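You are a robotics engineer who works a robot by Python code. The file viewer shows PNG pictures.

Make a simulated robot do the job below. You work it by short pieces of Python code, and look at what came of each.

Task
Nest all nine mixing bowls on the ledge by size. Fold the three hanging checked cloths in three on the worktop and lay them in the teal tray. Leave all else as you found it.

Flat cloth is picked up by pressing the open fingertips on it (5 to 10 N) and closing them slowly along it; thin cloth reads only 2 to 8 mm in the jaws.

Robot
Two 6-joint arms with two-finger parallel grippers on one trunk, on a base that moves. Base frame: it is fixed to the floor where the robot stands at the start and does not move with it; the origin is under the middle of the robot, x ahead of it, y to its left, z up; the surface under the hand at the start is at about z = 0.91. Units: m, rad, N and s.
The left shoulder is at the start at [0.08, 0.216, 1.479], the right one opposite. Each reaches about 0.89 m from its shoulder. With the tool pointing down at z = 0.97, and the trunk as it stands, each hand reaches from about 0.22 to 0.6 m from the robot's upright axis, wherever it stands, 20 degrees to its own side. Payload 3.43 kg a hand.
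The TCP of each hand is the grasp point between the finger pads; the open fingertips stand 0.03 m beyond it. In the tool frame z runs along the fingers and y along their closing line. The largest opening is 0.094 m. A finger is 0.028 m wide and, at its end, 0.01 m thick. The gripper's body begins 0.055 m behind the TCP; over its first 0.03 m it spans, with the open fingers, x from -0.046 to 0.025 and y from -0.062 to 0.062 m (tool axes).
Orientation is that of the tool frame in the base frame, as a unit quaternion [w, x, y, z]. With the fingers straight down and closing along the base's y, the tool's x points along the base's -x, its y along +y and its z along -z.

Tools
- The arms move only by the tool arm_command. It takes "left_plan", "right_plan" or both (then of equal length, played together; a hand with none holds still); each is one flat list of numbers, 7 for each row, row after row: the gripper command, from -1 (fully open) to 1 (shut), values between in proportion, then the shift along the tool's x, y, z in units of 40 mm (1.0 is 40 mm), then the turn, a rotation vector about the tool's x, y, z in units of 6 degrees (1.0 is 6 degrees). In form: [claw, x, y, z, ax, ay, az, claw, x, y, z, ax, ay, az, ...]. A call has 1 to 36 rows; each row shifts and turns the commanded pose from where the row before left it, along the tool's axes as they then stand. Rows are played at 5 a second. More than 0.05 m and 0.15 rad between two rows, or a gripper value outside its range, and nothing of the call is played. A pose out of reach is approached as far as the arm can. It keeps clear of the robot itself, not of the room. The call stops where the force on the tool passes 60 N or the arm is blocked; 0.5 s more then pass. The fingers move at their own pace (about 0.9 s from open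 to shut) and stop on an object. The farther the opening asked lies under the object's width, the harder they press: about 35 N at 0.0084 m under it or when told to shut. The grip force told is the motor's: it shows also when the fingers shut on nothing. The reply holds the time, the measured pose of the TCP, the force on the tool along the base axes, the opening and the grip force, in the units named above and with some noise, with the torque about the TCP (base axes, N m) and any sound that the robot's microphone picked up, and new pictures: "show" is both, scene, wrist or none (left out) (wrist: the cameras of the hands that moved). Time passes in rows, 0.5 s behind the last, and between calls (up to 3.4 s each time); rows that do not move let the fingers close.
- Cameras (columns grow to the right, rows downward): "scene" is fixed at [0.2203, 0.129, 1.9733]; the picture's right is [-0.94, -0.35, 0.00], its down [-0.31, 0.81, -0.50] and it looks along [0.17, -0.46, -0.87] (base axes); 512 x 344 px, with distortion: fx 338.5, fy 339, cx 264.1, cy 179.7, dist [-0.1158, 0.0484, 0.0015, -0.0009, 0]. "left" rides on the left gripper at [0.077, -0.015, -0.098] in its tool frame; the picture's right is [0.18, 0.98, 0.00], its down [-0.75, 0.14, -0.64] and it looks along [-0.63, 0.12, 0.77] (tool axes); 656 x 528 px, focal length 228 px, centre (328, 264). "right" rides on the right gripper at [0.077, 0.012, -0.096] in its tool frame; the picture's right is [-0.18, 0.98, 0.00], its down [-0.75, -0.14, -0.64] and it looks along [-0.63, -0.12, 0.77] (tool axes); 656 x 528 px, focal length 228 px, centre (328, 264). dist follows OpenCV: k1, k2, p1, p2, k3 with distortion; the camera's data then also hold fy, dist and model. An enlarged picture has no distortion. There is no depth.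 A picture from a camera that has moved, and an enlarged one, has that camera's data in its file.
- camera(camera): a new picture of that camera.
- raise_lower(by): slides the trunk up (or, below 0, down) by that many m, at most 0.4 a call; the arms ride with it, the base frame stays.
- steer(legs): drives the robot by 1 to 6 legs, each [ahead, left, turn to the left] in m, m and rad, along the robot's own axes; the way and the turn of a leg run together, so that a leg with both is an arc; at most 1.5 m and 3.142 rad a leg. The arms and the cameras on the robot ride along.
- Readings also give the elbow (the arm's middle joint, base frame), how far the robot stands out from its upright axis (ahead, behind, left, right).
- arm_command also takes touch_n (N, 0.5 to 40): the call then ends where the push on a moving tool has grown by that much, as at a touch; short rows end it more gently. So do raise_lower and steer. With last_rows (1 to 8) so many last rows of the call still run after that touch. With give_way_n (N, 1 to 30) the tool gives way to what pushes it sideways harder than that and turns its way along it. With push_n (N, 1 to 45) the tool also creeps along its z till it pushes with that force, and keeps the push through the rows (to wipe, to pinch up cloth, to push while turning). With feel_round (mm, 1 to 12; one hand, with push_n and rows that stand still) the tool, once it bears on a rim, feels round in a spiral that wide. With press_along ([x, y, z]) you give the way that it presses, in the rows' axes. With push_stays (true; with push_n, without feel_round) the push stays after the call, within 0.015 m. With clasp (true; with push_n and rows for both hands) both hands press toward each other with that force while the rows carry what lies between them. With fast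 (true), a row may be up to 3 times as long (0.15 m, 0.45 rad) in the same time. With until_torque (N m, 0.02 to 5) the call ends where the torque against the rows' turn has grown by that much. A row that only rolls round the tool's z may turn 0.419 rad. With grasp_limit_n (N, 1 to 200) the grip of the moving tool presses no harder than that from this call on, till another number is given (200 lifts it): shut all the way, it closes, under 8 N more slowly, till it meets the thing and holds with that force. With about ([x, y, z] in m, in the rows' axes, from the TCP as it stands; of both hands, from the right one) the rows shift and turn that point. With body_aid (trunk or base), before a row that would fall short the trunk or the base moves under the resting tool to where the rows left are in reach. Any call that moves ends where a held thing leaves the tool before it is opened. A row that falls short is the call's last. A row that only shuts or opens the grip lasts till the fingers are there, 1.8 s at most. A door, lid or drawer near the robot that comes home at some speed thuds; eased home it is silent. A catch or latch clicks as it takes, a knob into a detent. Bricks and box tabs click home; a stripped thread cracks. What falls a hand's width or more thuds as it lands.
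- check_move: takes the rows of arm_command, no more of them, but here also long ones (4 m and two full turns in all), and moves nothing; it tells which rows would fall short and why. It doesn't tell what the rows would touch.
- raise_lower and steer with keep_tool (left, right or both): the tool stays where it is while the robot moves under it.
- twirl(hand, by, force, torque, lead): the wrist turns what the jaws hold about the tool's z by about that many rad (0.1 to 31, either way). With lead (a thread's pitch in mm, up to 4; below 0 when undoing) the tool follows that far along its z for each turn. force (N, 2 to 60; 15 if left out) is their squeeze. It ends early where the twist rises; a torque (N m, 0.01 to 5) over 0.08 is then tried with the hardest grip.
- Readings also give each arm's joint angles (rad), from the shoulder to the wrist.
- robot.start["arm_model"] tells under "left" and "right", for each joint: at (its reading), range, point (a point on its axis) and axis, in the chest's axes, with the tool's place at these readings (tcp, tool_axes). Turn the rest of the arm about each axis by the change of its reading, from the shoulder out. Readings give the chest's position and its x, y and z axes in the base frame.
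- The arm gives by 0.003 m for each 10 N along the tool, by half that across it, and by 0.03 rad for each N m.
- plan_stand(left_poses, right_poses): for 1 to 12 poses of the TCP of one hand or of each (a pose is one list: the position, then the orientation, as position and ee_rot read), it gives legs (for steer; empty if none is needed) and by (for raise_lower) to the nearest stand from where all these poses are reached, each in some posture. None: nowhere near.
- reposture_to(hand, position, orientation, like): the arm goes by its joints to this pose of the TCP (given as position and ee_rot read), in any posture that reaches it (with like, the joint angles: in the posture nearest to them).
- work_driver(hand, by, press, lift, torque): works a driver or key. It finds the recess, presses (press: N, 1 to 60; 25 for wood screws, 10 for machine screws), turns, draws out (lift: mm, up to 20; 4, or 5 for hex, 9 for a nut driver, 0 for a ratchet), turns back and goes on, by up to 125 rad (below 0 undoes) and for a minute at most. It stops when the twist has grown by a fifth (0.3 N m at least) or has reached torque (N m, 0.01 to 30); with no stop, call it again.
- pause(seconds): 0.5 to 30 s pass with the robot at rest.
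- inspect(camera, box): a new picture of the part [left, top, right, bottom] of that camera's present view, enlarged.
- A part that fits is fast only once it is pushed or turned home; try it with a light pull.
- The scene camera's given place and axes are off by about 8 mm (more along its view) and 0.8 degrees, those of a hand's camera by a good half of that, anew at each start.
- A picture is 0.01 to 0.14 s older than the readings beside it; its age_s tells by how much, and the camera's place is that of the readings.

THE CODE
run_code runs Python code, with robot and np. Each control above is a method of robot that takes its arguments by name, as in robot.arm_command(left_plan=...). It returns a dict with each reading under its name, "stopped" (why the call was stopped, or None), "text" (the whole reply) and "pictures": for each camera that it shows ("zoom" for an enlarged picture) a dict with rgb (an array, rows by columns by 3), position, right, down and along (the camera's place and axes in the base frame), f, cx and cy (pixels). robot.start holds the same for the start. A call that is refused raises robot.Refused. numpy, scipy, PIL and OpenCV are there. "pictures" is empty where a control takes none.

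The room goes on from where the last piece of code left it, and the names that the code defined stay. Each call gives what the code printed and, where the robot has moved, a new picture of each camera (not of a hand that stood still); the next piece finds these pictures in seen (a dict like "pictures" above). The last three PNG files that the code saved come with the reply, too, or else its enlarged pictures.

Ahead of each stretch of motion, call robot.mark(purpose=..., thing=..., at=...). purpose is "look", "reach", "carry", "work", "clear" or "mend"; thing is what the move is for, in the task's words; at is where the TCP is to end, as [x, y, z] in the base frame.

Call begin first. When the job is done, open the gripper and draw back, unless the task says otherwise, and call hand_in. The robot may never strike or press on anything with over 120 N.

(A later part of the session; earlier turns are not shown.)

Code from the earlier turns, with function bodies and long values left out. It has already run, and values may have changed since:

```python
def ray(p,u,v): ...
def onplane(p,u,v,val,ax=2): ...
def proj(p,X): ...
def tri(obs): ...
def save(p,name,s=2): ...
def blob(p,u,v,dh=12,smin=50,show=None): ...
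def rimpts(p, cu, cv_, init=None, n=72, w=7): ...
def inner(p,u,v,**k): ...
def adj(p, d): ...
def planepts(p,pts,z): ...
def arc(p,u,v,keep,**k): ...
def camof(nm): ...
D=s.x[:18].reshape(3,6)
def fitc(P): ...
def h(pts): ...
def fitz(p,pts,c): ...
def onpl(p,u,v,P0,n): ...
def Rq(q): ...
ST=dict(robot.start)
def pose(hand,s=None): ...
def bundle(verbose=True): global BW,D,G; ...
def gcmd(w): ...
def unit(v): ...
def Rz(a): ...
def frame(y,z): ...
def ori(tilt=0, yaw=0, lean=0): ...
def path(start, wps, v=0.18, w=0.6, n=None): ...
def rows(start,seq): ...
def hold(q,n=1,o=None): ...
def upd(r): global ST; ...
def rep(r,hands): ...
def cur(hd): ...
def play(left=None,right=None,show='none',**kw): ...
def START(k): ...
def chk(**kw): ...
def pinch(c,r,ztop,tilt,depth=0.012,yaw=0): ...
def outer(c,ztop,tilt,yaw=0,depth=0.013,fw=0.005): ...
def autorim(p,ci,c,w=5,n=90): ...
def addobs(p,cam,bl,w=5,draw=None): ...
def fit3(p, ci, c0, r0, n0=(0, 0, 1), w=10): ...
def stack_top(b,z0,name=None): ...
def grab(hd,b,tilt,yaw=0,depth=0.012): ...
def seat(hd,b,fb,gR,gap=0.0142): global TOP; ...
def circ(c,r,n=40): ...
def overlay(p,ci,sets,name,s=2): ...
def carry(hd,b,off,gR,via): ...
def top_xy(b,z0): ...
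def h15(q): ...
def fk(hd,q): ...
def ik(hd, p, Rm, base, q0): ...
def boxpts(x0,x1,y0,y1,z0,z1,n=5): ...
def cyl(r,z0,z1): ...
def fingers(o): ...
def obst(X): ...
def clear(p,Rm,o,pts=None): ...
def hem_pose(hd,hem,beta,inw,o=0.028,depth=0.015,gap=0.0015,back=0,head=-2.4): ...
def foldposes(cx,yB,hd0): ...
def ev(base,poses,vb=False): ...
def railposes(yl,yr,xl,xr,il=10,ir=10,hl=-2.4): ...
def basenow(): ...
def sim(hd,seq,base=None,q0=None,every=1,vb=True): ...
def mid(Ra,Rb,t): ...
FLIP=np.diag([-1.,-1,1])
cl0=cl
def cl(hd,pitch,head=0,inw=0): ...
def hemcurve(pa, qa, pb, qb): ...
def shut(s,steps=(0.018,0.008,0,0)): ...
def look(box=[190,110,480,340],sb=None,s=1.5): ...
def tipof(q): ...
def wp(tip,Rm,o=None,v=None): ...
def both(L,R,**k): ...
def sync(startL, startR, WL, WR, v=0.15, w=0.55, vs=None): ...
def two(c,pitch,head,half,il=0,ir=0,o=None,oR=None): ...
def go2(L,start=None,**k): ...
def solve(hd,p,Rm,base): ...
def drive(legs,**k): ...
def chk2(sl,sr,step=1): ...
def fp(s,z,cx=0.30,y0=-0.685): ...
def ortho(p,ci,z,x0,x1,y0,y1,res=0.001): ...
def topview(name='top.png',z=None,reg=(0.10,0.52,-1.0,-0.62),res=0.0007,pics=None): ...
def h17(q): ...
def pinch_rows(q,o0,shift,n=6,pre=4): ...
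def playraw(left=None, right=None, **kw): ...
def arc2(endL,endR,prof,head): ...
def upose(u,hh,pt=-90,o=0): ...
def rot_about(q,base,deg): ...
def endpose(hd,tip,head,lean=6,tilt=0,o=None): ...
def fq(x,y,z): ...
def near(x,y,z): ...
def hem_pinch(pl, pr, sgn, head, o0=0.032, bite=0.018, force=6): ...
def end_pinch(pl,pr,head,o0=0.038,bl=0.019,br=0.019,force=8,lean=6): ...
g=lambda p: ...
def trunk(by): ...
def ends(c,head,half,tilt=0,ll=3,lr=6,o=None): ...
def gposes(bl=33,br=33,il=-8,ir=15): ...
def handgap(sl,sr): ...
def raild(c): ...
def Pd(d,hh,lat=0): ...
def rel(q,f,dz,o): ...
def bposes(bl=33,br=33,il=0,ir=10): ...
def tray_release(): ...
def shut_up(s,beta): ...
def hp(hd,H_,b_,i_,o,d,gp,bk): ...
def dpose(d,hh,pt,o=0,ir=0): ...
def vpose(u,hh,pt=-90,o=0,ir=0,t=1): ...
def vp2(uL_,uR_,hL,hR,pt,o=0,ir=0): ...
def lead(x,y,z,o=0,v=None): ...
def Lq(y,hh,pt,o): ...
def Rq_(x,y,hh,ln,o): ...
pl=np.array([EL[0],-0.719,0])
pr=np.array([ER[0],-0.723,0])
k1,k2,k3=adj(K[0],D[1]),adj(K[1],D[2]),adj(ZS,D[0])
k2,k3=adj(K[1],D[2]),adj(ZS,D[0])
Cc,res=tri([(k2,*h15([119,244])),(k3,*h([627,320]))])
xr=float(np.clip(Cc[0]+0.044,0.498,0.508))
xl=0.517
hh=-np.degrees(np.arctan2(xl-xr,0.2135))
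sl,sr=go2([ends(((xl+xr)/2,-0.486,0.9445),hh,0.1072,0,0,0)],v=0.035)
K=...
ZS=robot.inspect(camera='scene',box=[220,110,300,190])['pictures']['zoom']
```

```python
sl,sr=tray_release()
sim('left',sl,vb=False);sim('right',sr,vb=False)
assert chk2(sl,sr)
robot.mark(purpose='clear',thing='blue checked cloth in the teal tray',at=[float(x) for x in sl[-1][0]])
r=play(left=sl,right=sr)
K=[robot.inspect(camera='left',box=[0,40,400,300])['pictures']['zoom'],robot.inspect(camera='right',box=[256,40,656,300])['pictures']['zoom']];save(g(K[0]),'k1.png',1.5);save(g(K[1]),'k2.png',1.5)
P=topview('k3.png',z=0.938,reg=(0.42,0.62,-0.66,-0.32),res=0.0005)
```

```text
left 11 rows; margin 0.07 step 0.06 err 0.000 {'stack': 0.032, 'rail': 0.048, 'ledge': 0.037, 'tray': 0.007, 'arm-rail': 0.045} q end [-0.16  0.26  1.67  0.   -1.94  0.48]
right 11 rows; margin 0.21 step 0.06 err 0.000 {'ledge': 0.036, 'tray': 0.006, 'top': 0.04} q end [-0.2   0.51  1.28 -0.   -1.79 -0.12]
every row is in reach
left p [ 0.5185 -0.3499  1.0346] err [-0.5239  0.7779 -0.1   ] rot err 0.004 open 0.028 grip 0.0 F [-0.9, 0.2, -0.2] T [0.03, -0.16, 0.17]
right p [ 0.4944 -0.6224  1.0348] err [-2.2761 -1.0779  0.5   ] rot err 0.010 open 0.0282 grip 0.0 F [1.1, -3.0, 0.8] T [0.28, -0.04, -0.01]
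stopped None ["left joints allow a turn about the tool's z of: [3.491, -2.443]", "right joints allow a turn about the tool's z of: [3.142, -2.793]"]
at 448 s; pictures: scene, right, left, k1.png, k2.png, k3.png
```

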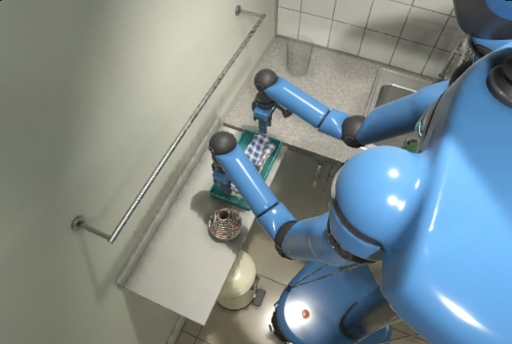

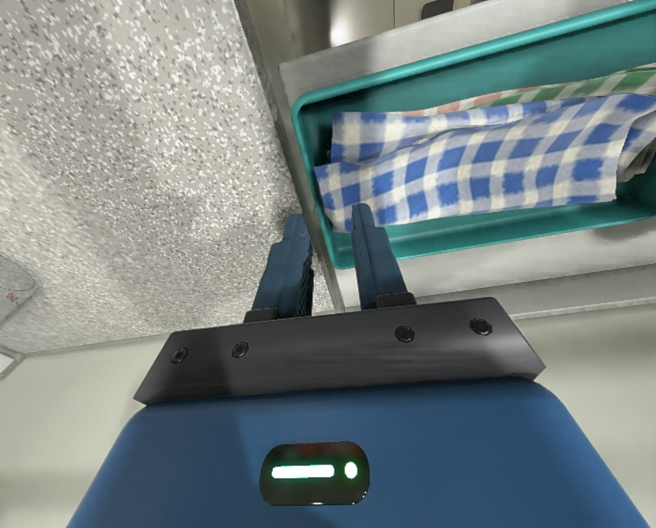

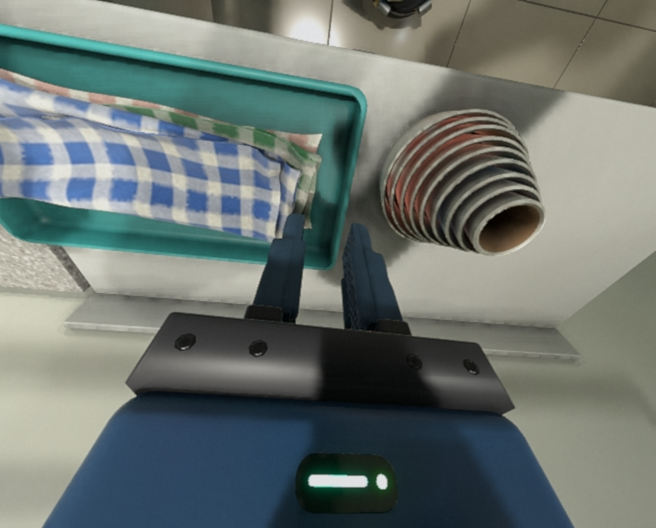

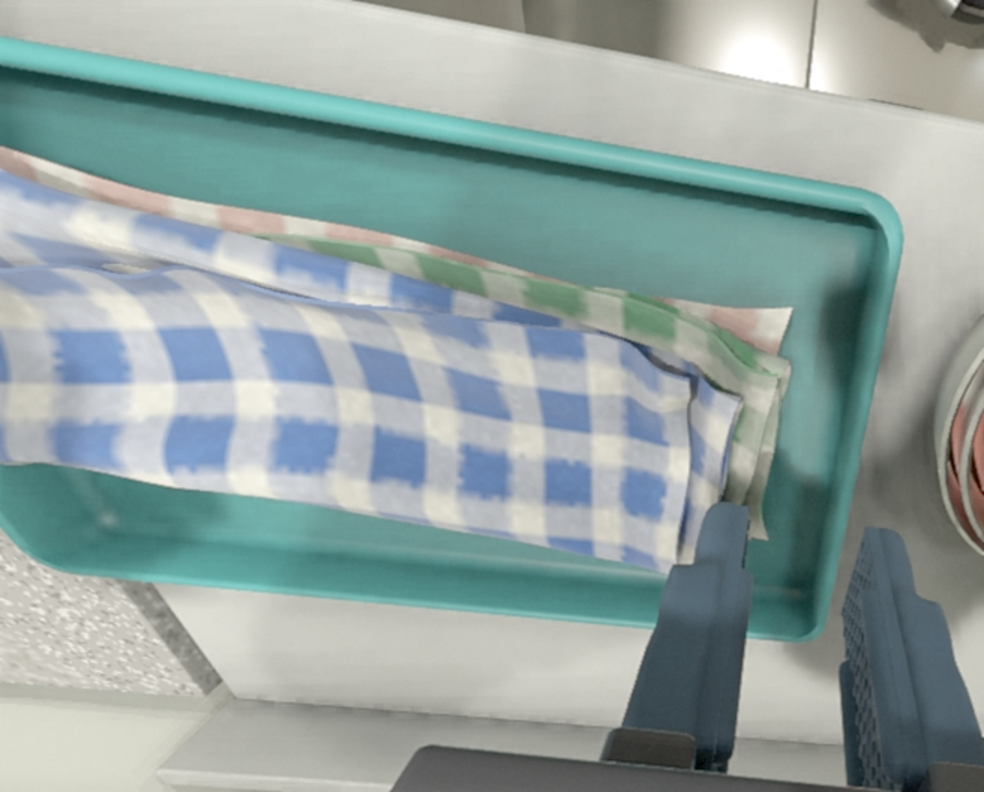

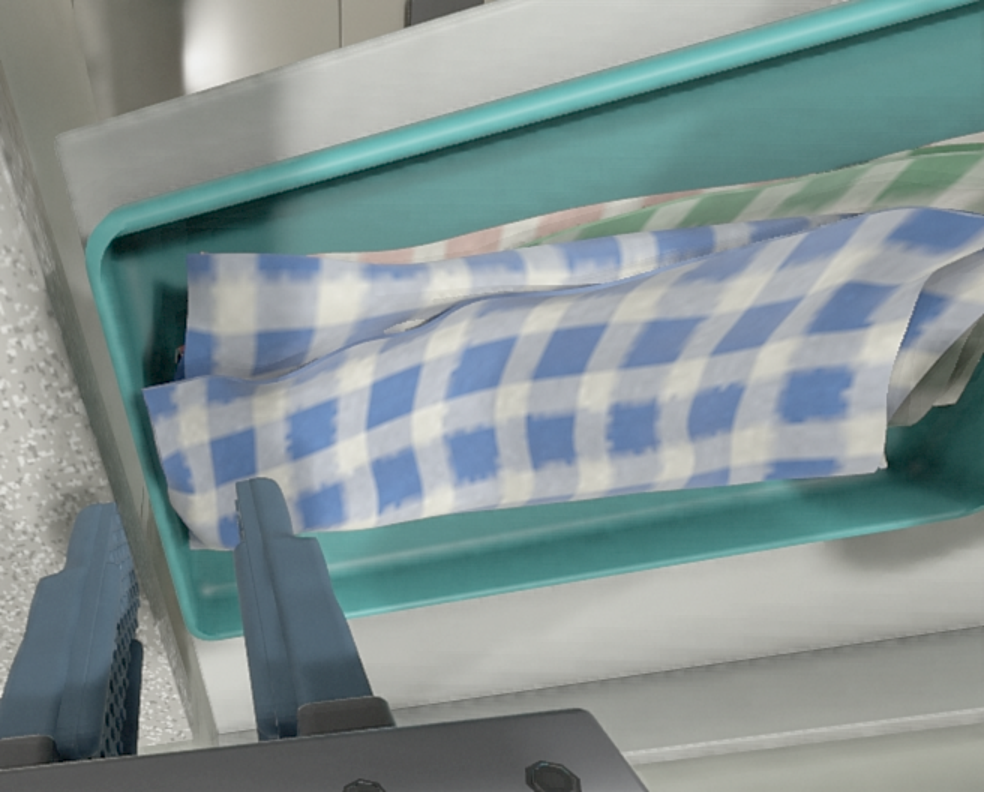

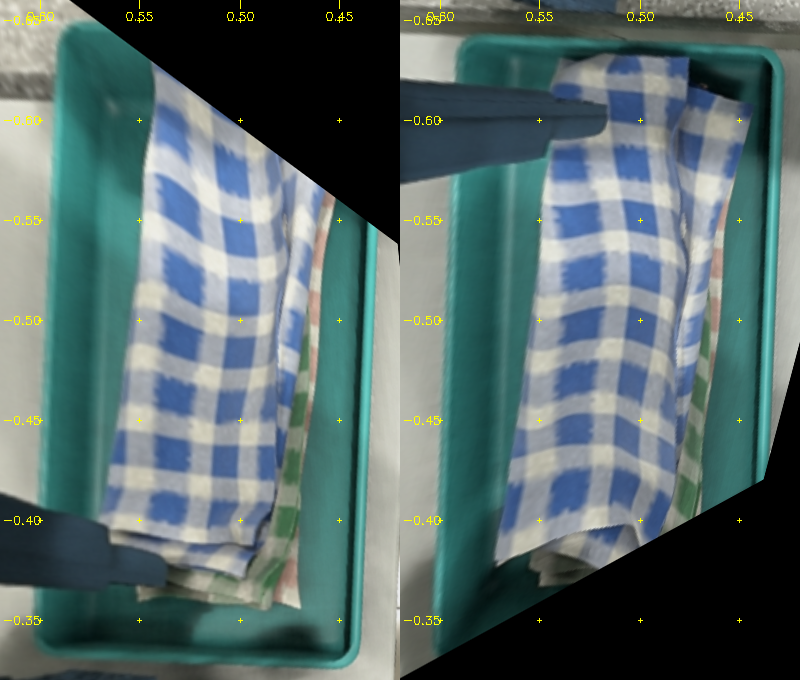

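```python
ZS=robot.inspect(camera='scene',box=[240,122,296,172])['pictures']['zoom'];save(g(ZS),'k3.png',2)
Z2=robot.inspect(camera='right',box=[295,95,455,240])['pictures']['zoom'];save(g(Z2),'k2.png',1.5)
Z1=robot.inspect(camera='left',box=[200,120,340,250])['pictures']['zoom'];save(g(Z1),'k1.png',1.5)
```

```text
at 448 s; pictures: k3.png, k2.png, k1.png
```

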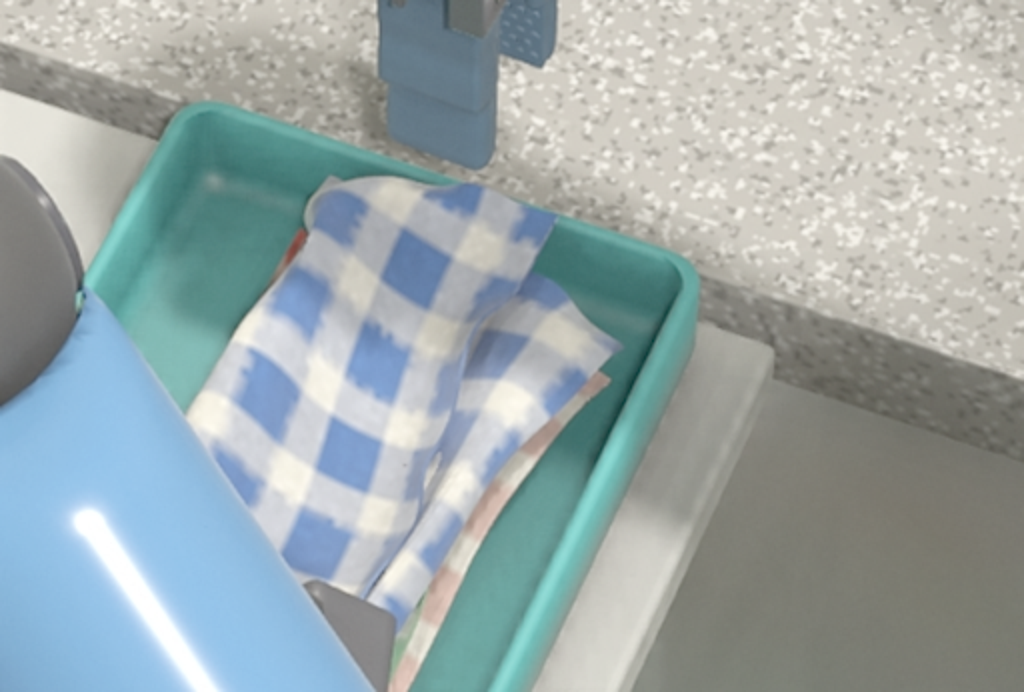

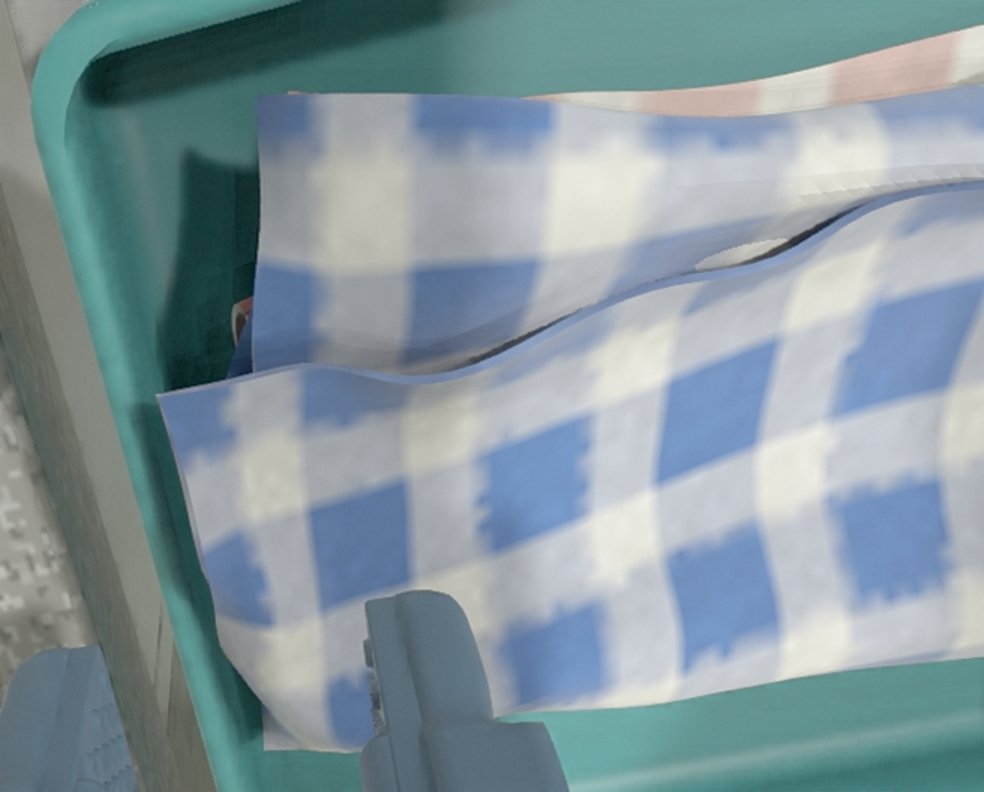

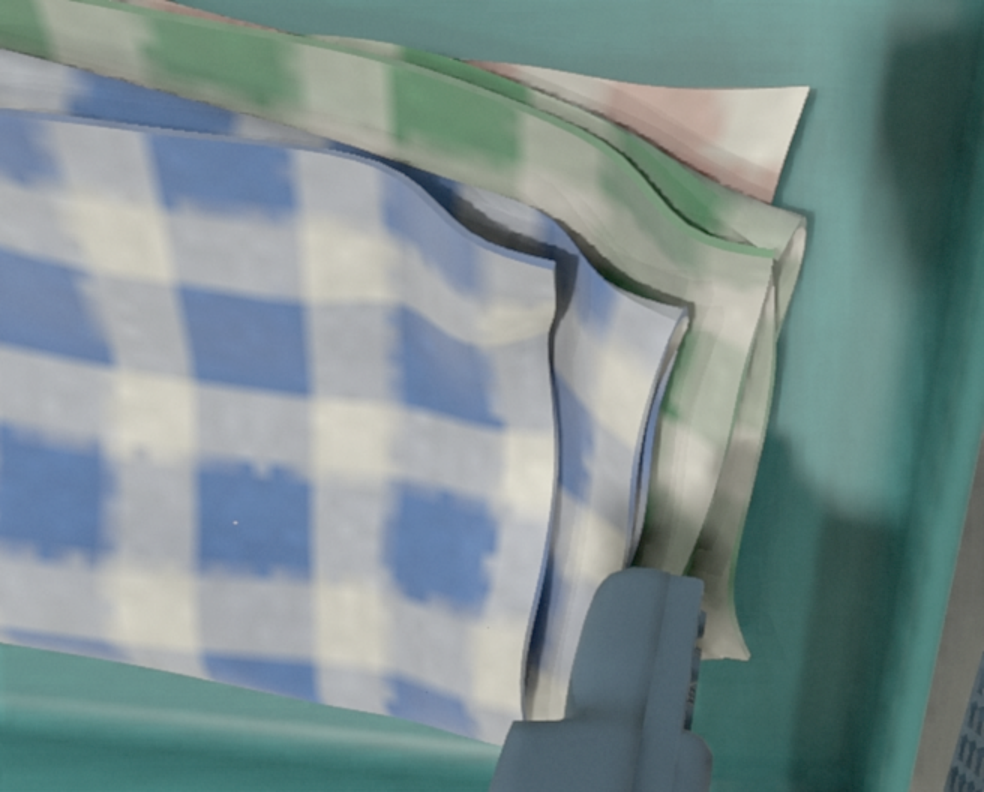

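```python
import inspect as _i
r=robot.camera(camera='scene')
print(r['text'])
from PIL import Image
Image.fromarray(r['pictures']['scene']['rgb']).resize((1024,688),Image.LANCZOS).save('s_now.png')
Image.fromarray(ZS['rgb']).save('zs_old.png')
Image.fromarray(Z2['rgb']).save('z2_old.png')
```

```text
taken
at 448 s; pictures: s_now.png, zs_old.png, z2_old.png
```

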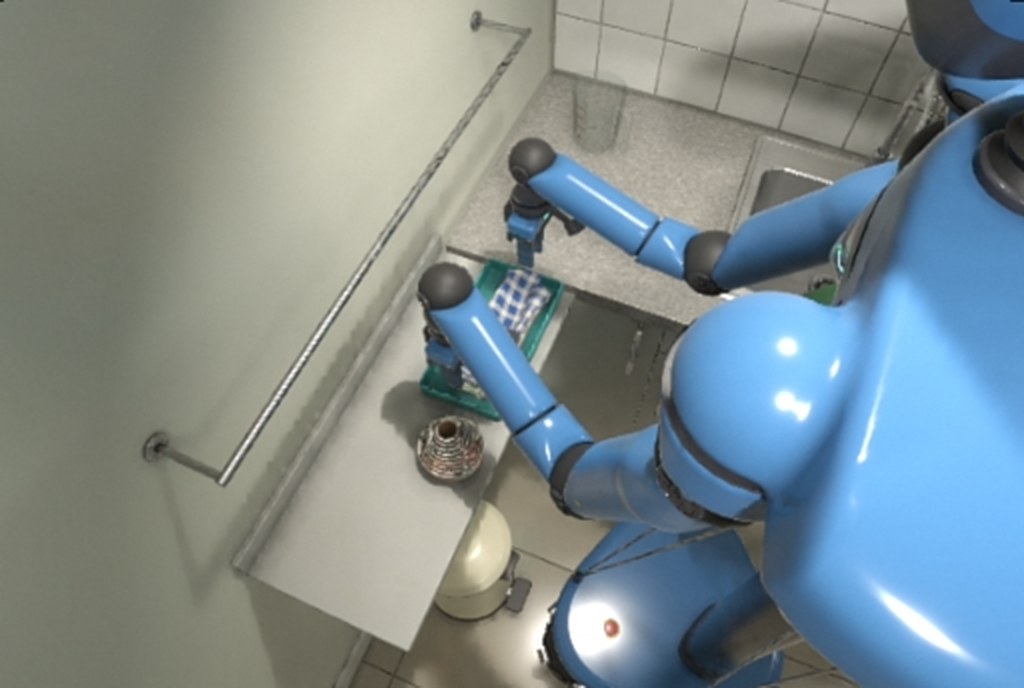

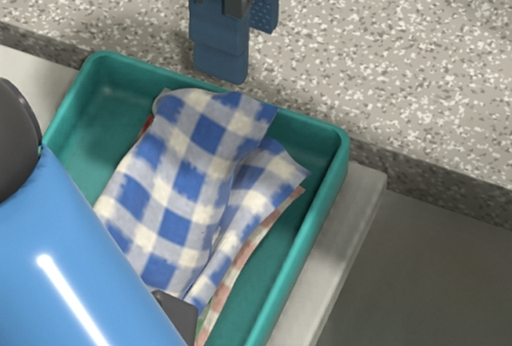

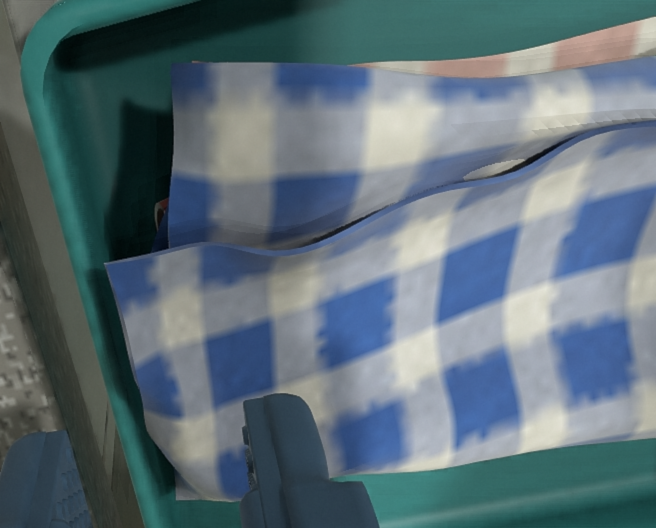

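```python
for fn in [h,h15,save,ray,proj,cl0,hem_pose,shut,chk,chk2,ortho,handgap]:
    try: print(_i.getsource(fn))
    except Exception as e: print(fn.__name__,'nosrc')
print(FLIP)
S=adj(ZS,D[0]);R2=adj(Z2,D[2])
for nm,a,b in[('top corner',(556,216),(158,395)),('first fold',(622,349),(259,95)),('2nd fold',(331,177),(264,748))]:
    print(nm,tri([(S,*h(*a)),(R2,*h15(*b))]))
pl=robot.camera(camera='left')['pictures']['left'];pr=robot.camera(camera='right')['pictures']['right']
save(pl,'k1.png',1.5);save(pr,'k2.png',1.5)
print(cur('left'),cur('right'))
```

```text
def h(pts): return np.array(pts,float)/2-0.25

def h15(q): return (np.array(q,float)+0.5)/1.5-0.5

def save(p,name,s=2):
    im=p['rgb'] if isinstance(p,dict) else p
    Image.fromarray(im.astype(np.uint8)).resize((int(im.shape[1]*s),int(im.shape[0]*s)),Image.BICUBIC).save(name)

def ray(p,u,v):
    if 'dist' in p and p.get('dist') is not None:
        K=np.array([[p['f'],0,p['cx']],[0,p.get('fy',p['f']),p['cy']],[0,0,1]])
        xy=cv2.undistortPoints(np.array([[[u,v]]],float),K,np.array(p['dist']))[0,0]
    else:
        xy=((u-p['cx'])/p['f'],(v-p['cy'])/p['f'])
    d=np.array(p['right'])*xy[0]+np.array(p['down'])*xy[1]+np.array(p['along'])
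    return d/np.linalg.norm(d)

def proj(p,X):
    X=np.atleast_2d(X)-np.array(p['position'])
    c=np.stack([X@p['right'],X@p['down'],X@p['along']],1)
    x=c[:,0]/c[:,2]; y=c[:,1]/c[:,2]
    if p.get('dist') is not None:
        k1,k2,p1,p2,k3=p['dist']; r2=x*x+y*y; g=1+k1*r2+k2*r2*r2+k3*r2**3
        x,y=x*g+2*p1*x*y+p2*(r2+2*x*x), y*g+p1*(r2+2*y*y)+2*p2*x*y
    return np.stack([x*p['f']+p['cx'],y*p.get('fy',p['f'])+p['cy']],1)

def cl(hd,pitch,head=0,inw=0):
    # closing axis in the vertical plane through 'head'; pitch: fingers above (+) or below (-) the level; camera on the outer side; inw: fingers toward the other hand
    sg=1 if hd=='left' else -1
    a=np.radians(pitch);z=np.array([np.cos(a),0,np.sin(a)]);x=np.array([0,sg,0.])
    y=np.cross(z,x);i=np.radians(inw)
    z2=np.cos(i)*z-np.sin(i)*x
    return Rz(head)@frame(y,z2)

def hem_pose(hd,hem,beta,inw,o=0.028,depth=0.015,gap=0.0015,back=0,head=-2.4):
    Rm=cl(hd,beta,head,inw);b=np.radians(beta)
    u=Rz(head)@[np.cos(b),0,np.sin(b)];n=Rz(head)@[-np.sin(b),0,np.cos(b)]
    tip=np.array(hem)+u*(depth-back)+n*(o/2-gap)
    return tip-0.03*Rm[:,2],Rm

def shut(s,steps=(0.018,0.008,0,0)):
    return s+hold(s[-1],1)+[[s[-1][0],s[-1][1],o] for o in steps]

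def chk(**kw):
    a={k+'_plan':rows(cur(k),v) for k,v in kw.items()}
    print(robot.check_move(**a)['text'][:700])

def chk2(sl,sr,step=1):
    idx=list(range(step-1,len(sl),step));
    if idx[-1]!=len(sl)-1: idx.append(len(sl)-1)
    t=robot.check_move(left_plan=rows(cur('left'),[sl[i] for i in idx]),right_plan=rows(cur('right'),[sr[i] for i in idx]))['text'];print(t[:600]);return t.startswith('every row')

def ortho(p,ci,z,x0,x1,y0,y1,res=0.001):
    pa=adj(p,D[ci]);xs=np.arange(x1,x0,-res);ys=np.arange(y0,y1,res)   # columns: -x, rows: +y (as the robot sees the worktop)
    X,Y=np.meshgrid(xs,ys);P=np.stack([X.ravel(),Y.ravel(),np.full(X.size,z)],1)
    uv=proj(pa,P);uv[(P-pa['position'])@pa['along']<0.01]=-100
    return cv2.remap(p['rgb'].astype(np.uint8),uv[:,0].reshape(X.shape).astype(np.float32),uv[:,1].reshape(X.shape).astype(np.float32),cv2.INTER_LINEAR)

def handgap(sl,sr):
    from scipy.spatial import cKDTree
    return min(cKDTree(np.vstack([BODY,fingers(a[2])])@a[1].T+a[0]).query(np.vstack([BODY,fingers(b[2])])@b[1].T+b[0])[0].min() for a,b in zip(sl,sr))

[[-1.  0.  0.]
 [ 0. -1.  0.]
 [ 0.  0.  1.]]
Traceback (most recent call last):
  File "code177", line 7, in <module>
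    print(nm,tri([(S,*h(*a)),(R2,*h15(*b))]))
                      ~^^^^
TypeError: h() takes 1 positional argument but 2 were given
at 448 s; pictures: none, as the robot has not moved
```

```python
S=adj(ZS,D[0]);R2=adj(Z2,D[2])
for nm,a,b in[('top corner',(556,216),(158,395)),('first fold',(622,349),(259,95)),('2nd fold',(331,177),(264,748))]:
    print(nm,tri([(S,*h(a)),(R2,*h15(b))]))
pl=robot.camera(camera='left')['pictures']['left'];pr=robot.camera(camera='right')['pictures']['right']
save(pl,'k1.png',1.5);save(pr,'k2.png',1.5)
print(cur('left'),cur('right'))
topview('top.png',z=0.938,reg=(0.40,0.62,-0.68,-0.32),res=0.0005,pics=[pl,pr]);
```

```text
top corner (array([ 0.4714, -0.6291,  0.9526]), [0.00036984733242799645, 0.0003698473324279477])
first fold (array([ 0.444 , -0.6076,  0.9308]), [0.0004993637395730111, 0.0004993637395731888])
2nd fold (array([ 0.539 , -0.6304,  0.9394]), [0.0006906672278769906, 0.0006906672278767489])
[array([ 0.5185, -0.3499,  1.0346]), array([[-0.9961,  0.0879, -0.0078],
       [ 0.0879,  0.9961,  0.0043],
       [ 0.0082,  0.0036, -1.    ]]), 0.028] [array([ 0.4944, -0.6224,  1.0348]), array([[-0.9963,  0.0859,  0.0081],
       [ 0.0859,  0.9963,  0.0017],
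       [-0.0079,  0.0023, -1.    ]]), 0.028]
at 448 s; pictures: k1.png, k2.png, top.png
```

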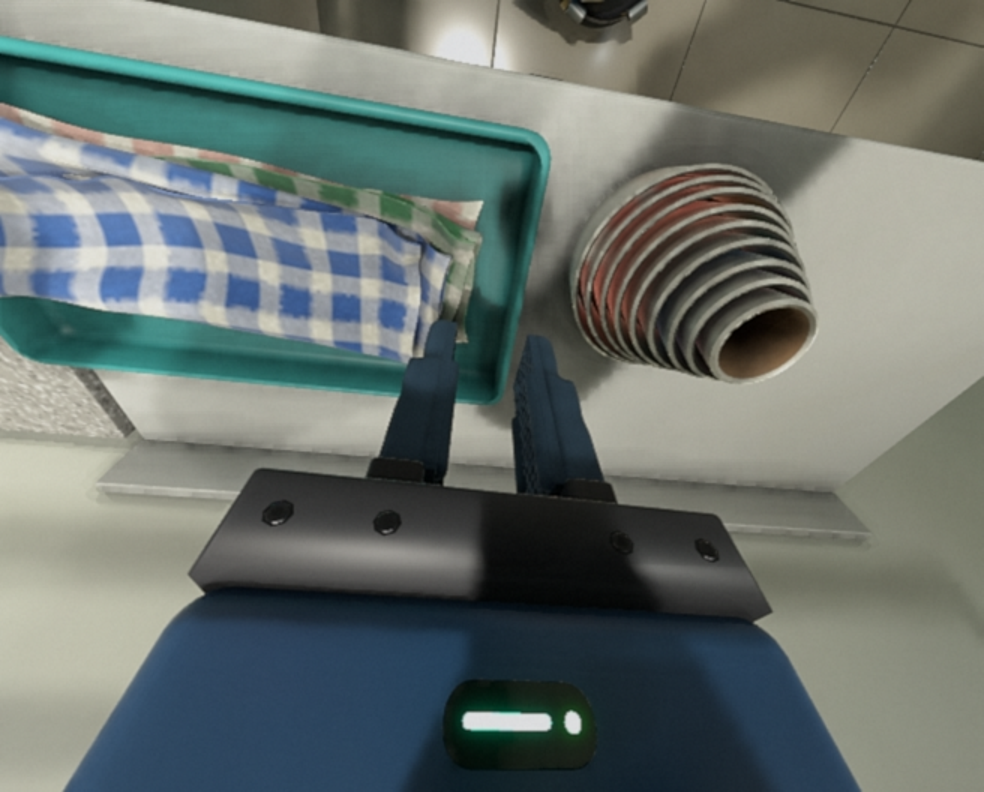

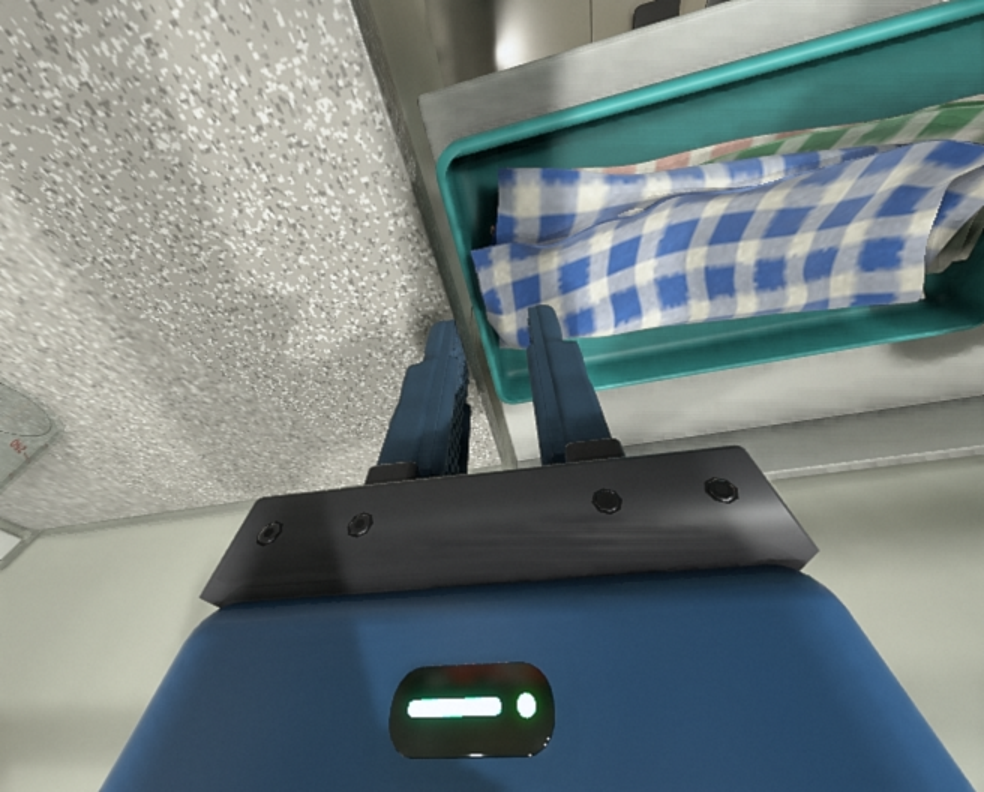

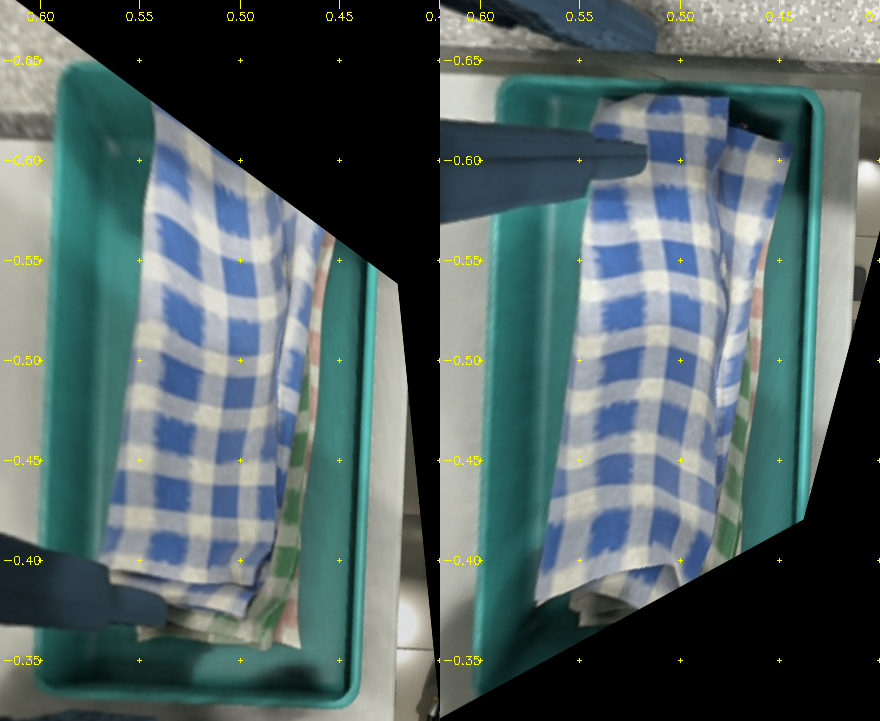

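```python
ZS2=robot.inspect(camera='scene',box=[246,126,290,166])['pictures']['zoom']
ZR2=robot.inspect(camera='right',box=[295,95,435,245])['pictures']['zoom']
save(ZS2,'k1.png',2);save(ZR2,'k2.png',1.5)
print(ZS2['rgb'].shape,ZR2['rgb'].shape)
```

```text
(346, 512, 3) (528, 656, 3)
at 448 s; pictures: k1.png, k2.png
```

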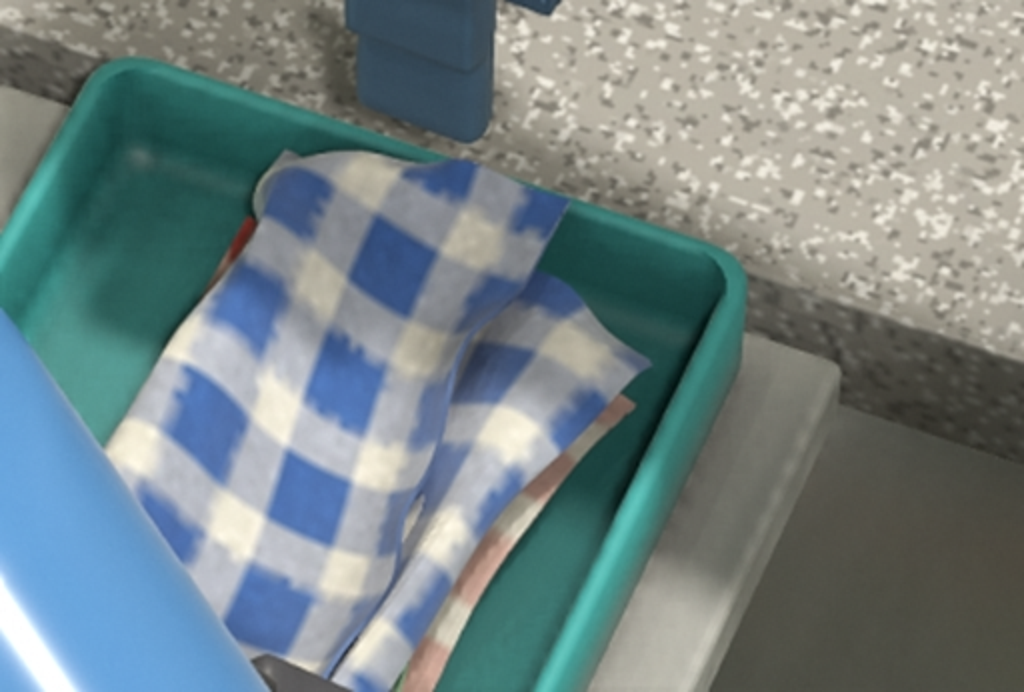

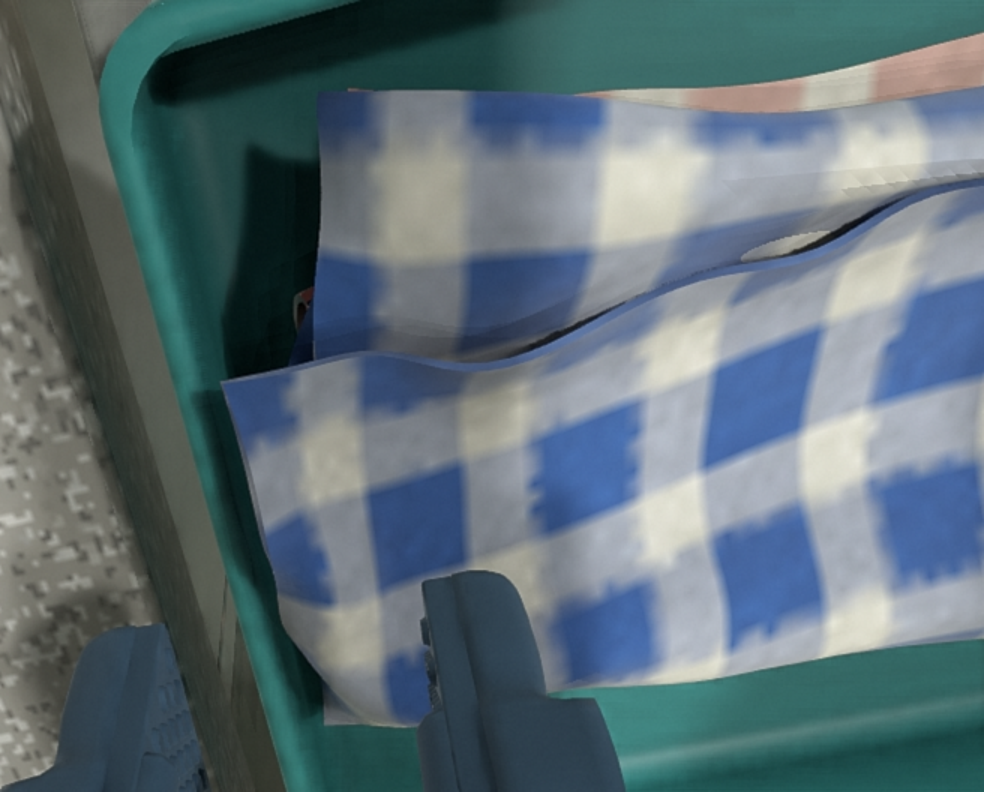

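```python
S=adj(ZS2,D[0]);R2=adj(ZR2,D[2])
print('corner',tri([(S,*h((569,200))),(R2,*h15((221,381)))]))
print('hem');hemcurve(S,h([(558,222),(548,243),(535,267),(522,290),(500,312),(480,330),(455,365),(445,420),(425,485),(400,560),(385,600)]),R2,h15([(221,381),(300,365),(365,352),(420,362),(480,367),(540,350),(600,320),(660,292),(730,268),(800,255),(860,222),(920,192),(984,178)]))
print('inner far edge');hemcurve(S,h([(652,365),(610,335),(580,295),(550,273),(538,268)]),R2,h15([(318,92),(321,160),(317,250),(313,360),(312,420)]))
print('top far edge');hemcurve(S,h([(520,180),(470,160),(430,163),(370,150),(320,155),(270,175)]),R2,h15([(221,381),(245,460),(268,550),(285,630),(325,690),(360,715)]))
for nm,a,b in [('sq1',(563,322),(372,262)),('sq2',(540,350),(468,262)),('sq3',(508,395),(592,245)),('t1',(443,250),(372,497)),('t2',(412,313),(465,468)),('t3',(386,220),(380,590)),('t4',(350,272),(470,562))]:
    print(nm,tri([(S,*h(a)),(R2,*h15(b))]))
```

```text
corner (array([ 0.4709, -0.6291,  0.9531]), [0.0004903026651550701, 0.0004903026651549913])
hem
   [ 0.457  -0.5805  1.0107] 0.0000
   [ 0.4581 -0.5774  1.0068] 0.0000
   [ 0.46   -0.575   1.0006] 0.0000
   [ 0.4621 -0.5731  0.9939] 0.0000
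   [ 0.4815 -0.6151  0.9239] 0.0000
   [ 0.4743 -0.5813  0.9636] 0.0000
   [ 0.4871 -0.601   0.9193] 0.0000
   [ 0.4767 -0.5659  0.9493] 0.0000
   [ 0.4734 -0.5444  0.9552] 0.0000
   [ 0.4727 -0.5264  0.952 ] 0.0001
   [ 0.4751 -0.522   0.942 ] 0.0007
inner far edge
   [ 0.4437 -0.6078  0.9313] 0.0007
   [ 0.4536 -0.6098  0.935 ] 0.0000
   [ 0.4618 -0.6125  0.9427] 0.0000
   [ 0.4698 -0.6149  0.9441] 0.0000
   [ 0.4729 -0.6158  0.9434] 0.0000
top far edge
   [ 0.482  -0.6288  0.9554] 0.0000
   [ 0.4939 -0.629   0.957 ] 0.0000
   [ 0.5038 -0.6305  0.9497] 0.0000
   [ 0.5182 -0.6304  0.9483] 0.0000
   [ 0.5296 -0.6285  0.9436] 0.0000
   [ 0.5408 -0.6257  0.9348] 0.0000
sq1 (array([ 0.4639, -0.6051,  0.9416]), [0.0007709244297717751, 0.0007709244297717953])
sq2 (array([ 0.4654, -0.5922,  0.9474]), [0.0012961582169003093, 0.00129615821690061])
sq3 (array([ 0.4669, -0.576 ,  0.9509]), [0.001099343399503072, 0.001099343399503112])
t1 (array([ 0.4952, -0.6121,  0.946 ]), [0.0013713287127614926, 0.0013713287127616255])
t2 (array([ 0.4968, -0.597 ,  0.9406]), [0.0011570786005534392, 0.0011570786005536508])
t3 (array([ 0.5094, -0.6139,  0.9487]), [0.0016170882097470704, 0.0016170882097471505])
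t4 (array([ 0.5115, -0.5992,  0.9453]), [0.00025762617164259207, 0.0002576261716426589])
at 448 s; pictures: none, as the robot has not moved
```

```python
def edge_pose(E,pit,yaw,o,depth,gap):
    Rm=ori(0,yaw,-(90-pit));z=Rm[:,2];n=Rm[:,1]*np.sign(Rm[2,1])
    return np.array(E)+z*depth+n*(o/2-gap),Rm
E=np.array([0.483,-0.629,0.954])
for pit in (30,35,40):
    t0,Rm=edge_pose(E,pit,0,0.024,-0.010,0.004);t1,_=edge_pose(E,pit,0,0.024,0.011,0.004)
    print(pit,t0,t1,Rm[:,2],Rm[:,1])
    s=path(cur('right'),[wp(t0+[0,-0.004,0.012],ori(0,0,-(90-pit)+8),0.024),wp(t0,Rm,0.024),wp(t1,Rm,0.024),wp(t1+[-0.027,0.006,0],Rz(-8)@Rm,0.0)])
    sim('right',s,every=4)
```

```text
30 [ 0.483  -0.6337  0.9659] [ 0.483  -0.6155  0.9554] [ 0.     0.866 -0.5  ] [0.    0.5   0.866]
0 tip [ 0.493 -0.626  1.005] q [-0.16  0.51  1.29  0.06 -1.8  -0.15] e 0.000 m 0.21 arm-rail 0.061
4 tip [ 0.486 -0.64   0.994] q [ 0.05  0.62  0.97  0.48 -1.79 -0.35] e 0.000 m 0.21 tray 0.046
8 tip [ 0.483 -0.636  0.973] q [ 0.16  0.88  0.22  0.78 -1.63 -0.71] e 0.111 m 0.18 tray 0.017
11 tip [ 0.456 -0.609  0.955] q [ 0.18  0.79  0.22  0.9  -1.61 -0.7 ] e 0.017 m 0.18 tray 0.009
right 12 rows; margin 0.18 step 0.36 err 0.163 {'ledge': 0.031, 'tray': 0.001, 'top': 0.03} q end [ 0.18  0.79  0.22  0.9  -1.61 -0.7 ]
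35 [ 0.483  -0.6326  0.9663] [ 0.483  -0.6154  0.9542] [ 0.      0.8192 -0.5736] [0.     0.5736 0.8192]
0 tip [ 0.493 -0.626  1.005] q [-0.16  0.51  1.29  0.06 -1.8  -0.15] e 0.000 m 0.21 arm-rail 0.061
4 tip [ 0.485 -0.639  0.992] q [ 0.05  0.62  0.95  0.49 -1.79 -0.36] e 0.000 m 0.22 tray 0.043
8 tip [ 0.483 -0.624  0.959] q [ 0.14  0.86  0.22  0.78 -1.59 -0.71] e 0.113 m 0.18 tray 0.002
10 tip [ 0.456 -0.609  0.954] q [ 0.17  0.89  0.03  0.84 -1.52 -0.75] e 0.021 m 0.00 tray 0.008
right 11 rows; margin 0.00 step 0.29 err 0.113 {'ledge': 0.032, 'tray': 0.002, 'top': 0.031} q end [ 0.17  0.89  0.03  0.84 -1.52 -0.75]
40 [ 0.483  -0.6315  0.9666] [ 0.483  -0.6154  0.9531] [ 0.      0.766  -0.6428] [0.     0.6428 0.766 ]
0 tip [ 0.493 -0.625  1.005] q [-0.16  0.51  1.29  0.06 -1.8  -0.15] e 0.000 m 0.21 arm-rail 0.061
4 tip [ 0.485 -0.638  0.991] q [ 0.04  0.6   1.    0.46 -1.79 -0.35] e 0.000 m 0.22 tray 0.043
8 tip [ 0.483 -0.619  0.955] q [ 0.11  0.87  0.22  0.73 -1.56 -0.69] e 0.063 m 0.18 tray 0.000
10 tip [ 0.456 -0.609  0.953] q [ 0.15  0.91  0.03  0.79 -1.49 -0.72] e 0.067 m 0.00 tray 0.007
right 11 rows; margin 0.00 step 0.42 err 0.067 {'ledge': 0.03, 'tray': 0.0, 'top': 0.029} q end [ 0.15  0.91  0.03  0.79 -1.49 -0.72]
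at 448 s; pictures: none, as the robot has not moved
```

```python
E=np.array([0.481,-0.629,0.954])
for pit,yaw in ((38,0),(38,-15),(38,-25),(38,-35),(45,-25)):
    t0,Rm=edge_pose(E,pit,yaw,0.024,-0.010,0.004);t1,_=edge_pose(E,pit,yaw,0.024,0.011,0.004)
    s=path(cur('right'),[wp(t0+[0,-0.004,0.012],ori(0,yaw,-(90-pit)+8),0.024),wp(t0,Rm,0.024),wp(t1,Rm,0.024),wp(t1+[-0.027,0.006,0],Rz(-8)@Rm,0.0)],v=0.1,w=0.45)
    print('---',pit,yaw);sim('right',s,vb=False);chk(right=s)
print(ST['right_joint angles'])
print([ (j['range']) for j in robot.start['arm_model']['right']['joints']] if 'joints' in robot.start['arm_model']['right'] else robot.start['arm_model']['right'])
```

```text
--- 38 0
right 14 rows; margin 0.00 step 0.34 err 0.077 {'ledge': 0.029, 'tray': 0.0, 'top': 0.029} q end [ 0.16  0.9   0.03  0.81 -1.5  -0.74]
right hand would fall short: row 11 (row 11: the arm is stretched; short by 0.011 m and 0.07 rad; another posture of the arm reaches the last pose; with body_aid the robot looks for a place from which the rows are in reach)
--- 38 -15
right 14 rows; margin 0.21 step 0.27 err 0.000 {'ledge': 0.029, 'tray': 0.0, 'top': 0.028} q end [ 0.18  0.41  1.    0.89 -1.61 -0.24]
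every row is in reach
--- 38 -25
right 15 rows; margin 0.21 step 0.18 err 0.000 {'ledge': 0.029, 'tray': 0.0, 'top': 0.028} q end [ 0.19  0.3   1.16  0.91 -1.52 -0.09]
every row is in reach
--- 38 -35
right 16 rows; margin 0.21 step 0.15 err 0.000 {'ledge': 0.029, 'tray': 0.0, 'top': 0.027} q end [ 0.18  0.21  1.29  0.91 -1.4   0.05]
every row is in reach
--- 45 -25
right 14 rows; margin 0.21 step 0.16 err 0.000 {'ledge': 0.029, 'tray': 0.0, 'top': 0.027} q end [ 0.14  0.29  1.24  0.79 -1.52 -0.01]
every row is in reach
[-0.192, 0.503, 0.0, 1.3, 0.002, -1.796, -0.126]
{'at': [0.49602, 0.29653, 0.0, 1.69943, -0.00087, -1.99666, -0.49515], 'range': [[-1.8675, 1.8675], [-1.15192, 2.16421], [0.0, 0.0], [0.03491, 2.56563], [-2.86234, 2.86234], [-2.00713, 2.00713], [-3.00197, 3.00197]], 'point': [[0.0796, -0.2155, 0.1021], [0.0796, -0.2155, 0.0002], [0.1076, -0.2306, -0.1037], [0.204, -0.2828, -0.3355], [0.2988, -0.3341, -0.3273], [0.4718, -0.4277, -0.2381], [0.4718, -0.4278, -0.3081]], 'axis': [[0.0002, -0.0001, -1.0], [-0.4759, -0.8795, 0.0], [0.0, 0.0, 0.0], [-0.4759, -0.8795, 0.0], [0.801, -0.4335, 0.4128], [-0.4763, -0.8793, 0.0008], [-0.0007, -0.0005, -1.0]], 'slides': [False, False, False, False, False, False, False], 'tcp': [0.4717, -0.4278, -0.4431], 'tool_axes': [[-1.0, 0.0012, 0.0007], [0.0012, 1.0, -0.0005], [-0.0007, -0.0005, -1.0]]}
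at 448 s; pictures: scene
```

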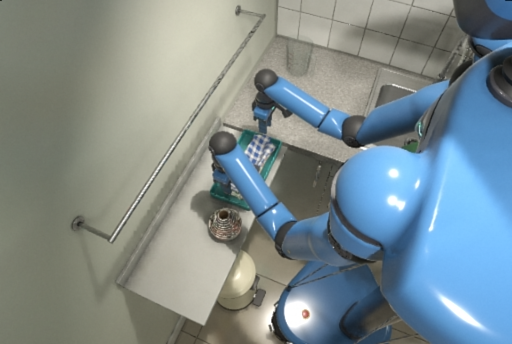

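```python
pit,yaw=38,-20
E=np.array([0.481,-0.629,0.954])
t0,Rm=edge_pose(E,pit,yaw,0.022,-0.009,0.004)
s=path(cur('right'),[wp(t0+[-0.002,-0.006,0.012],ori(0,yaw*0.9,-(90-pit)+6),0.022),wp(t0,Rm,0.022,0.05)],v=0.1,w=0.5)
sim('right',s,vb=False);chk(right=s)
robot.mark(purpose='mend',thing='blue checked cloth',at=[float(v) for v in s[-1][0]])
r=play(right=s)
ZR3=robot.inspect(camera='right',box=[240,150,440,310])['pictures']['zoom']
ZS3=robot.inspect(camera='scene',box=[236,116,300,166])['pictures']['zoom']
save(ZR3,'k2.png',1.5);save(ZS3,'k1.png',2)
```

```text
right 11 rows; margin 0.21 step 0.10 err 0.000 {'ledge': 0.041, 'tray': 0.011, 'top': 0.039} q end [ 0.19  0.56  0.79  0.87 -1.62 -0.32]
every row is in reach
right p [ 0.473  -0.6543  0.9838] err [ 1.0371 -0.4707  0.2731] rot err 0.004 open 0.0221 grip 0.1 F [-0.1, -1.1, 0.8] T [-0.09, -0.12, 0.19]
stopped None ["right joints allow a turn about the tool's z of: [3.316, -2.618]"]
at 451 s; pictures: scene, right, k2.png, k1.png
```

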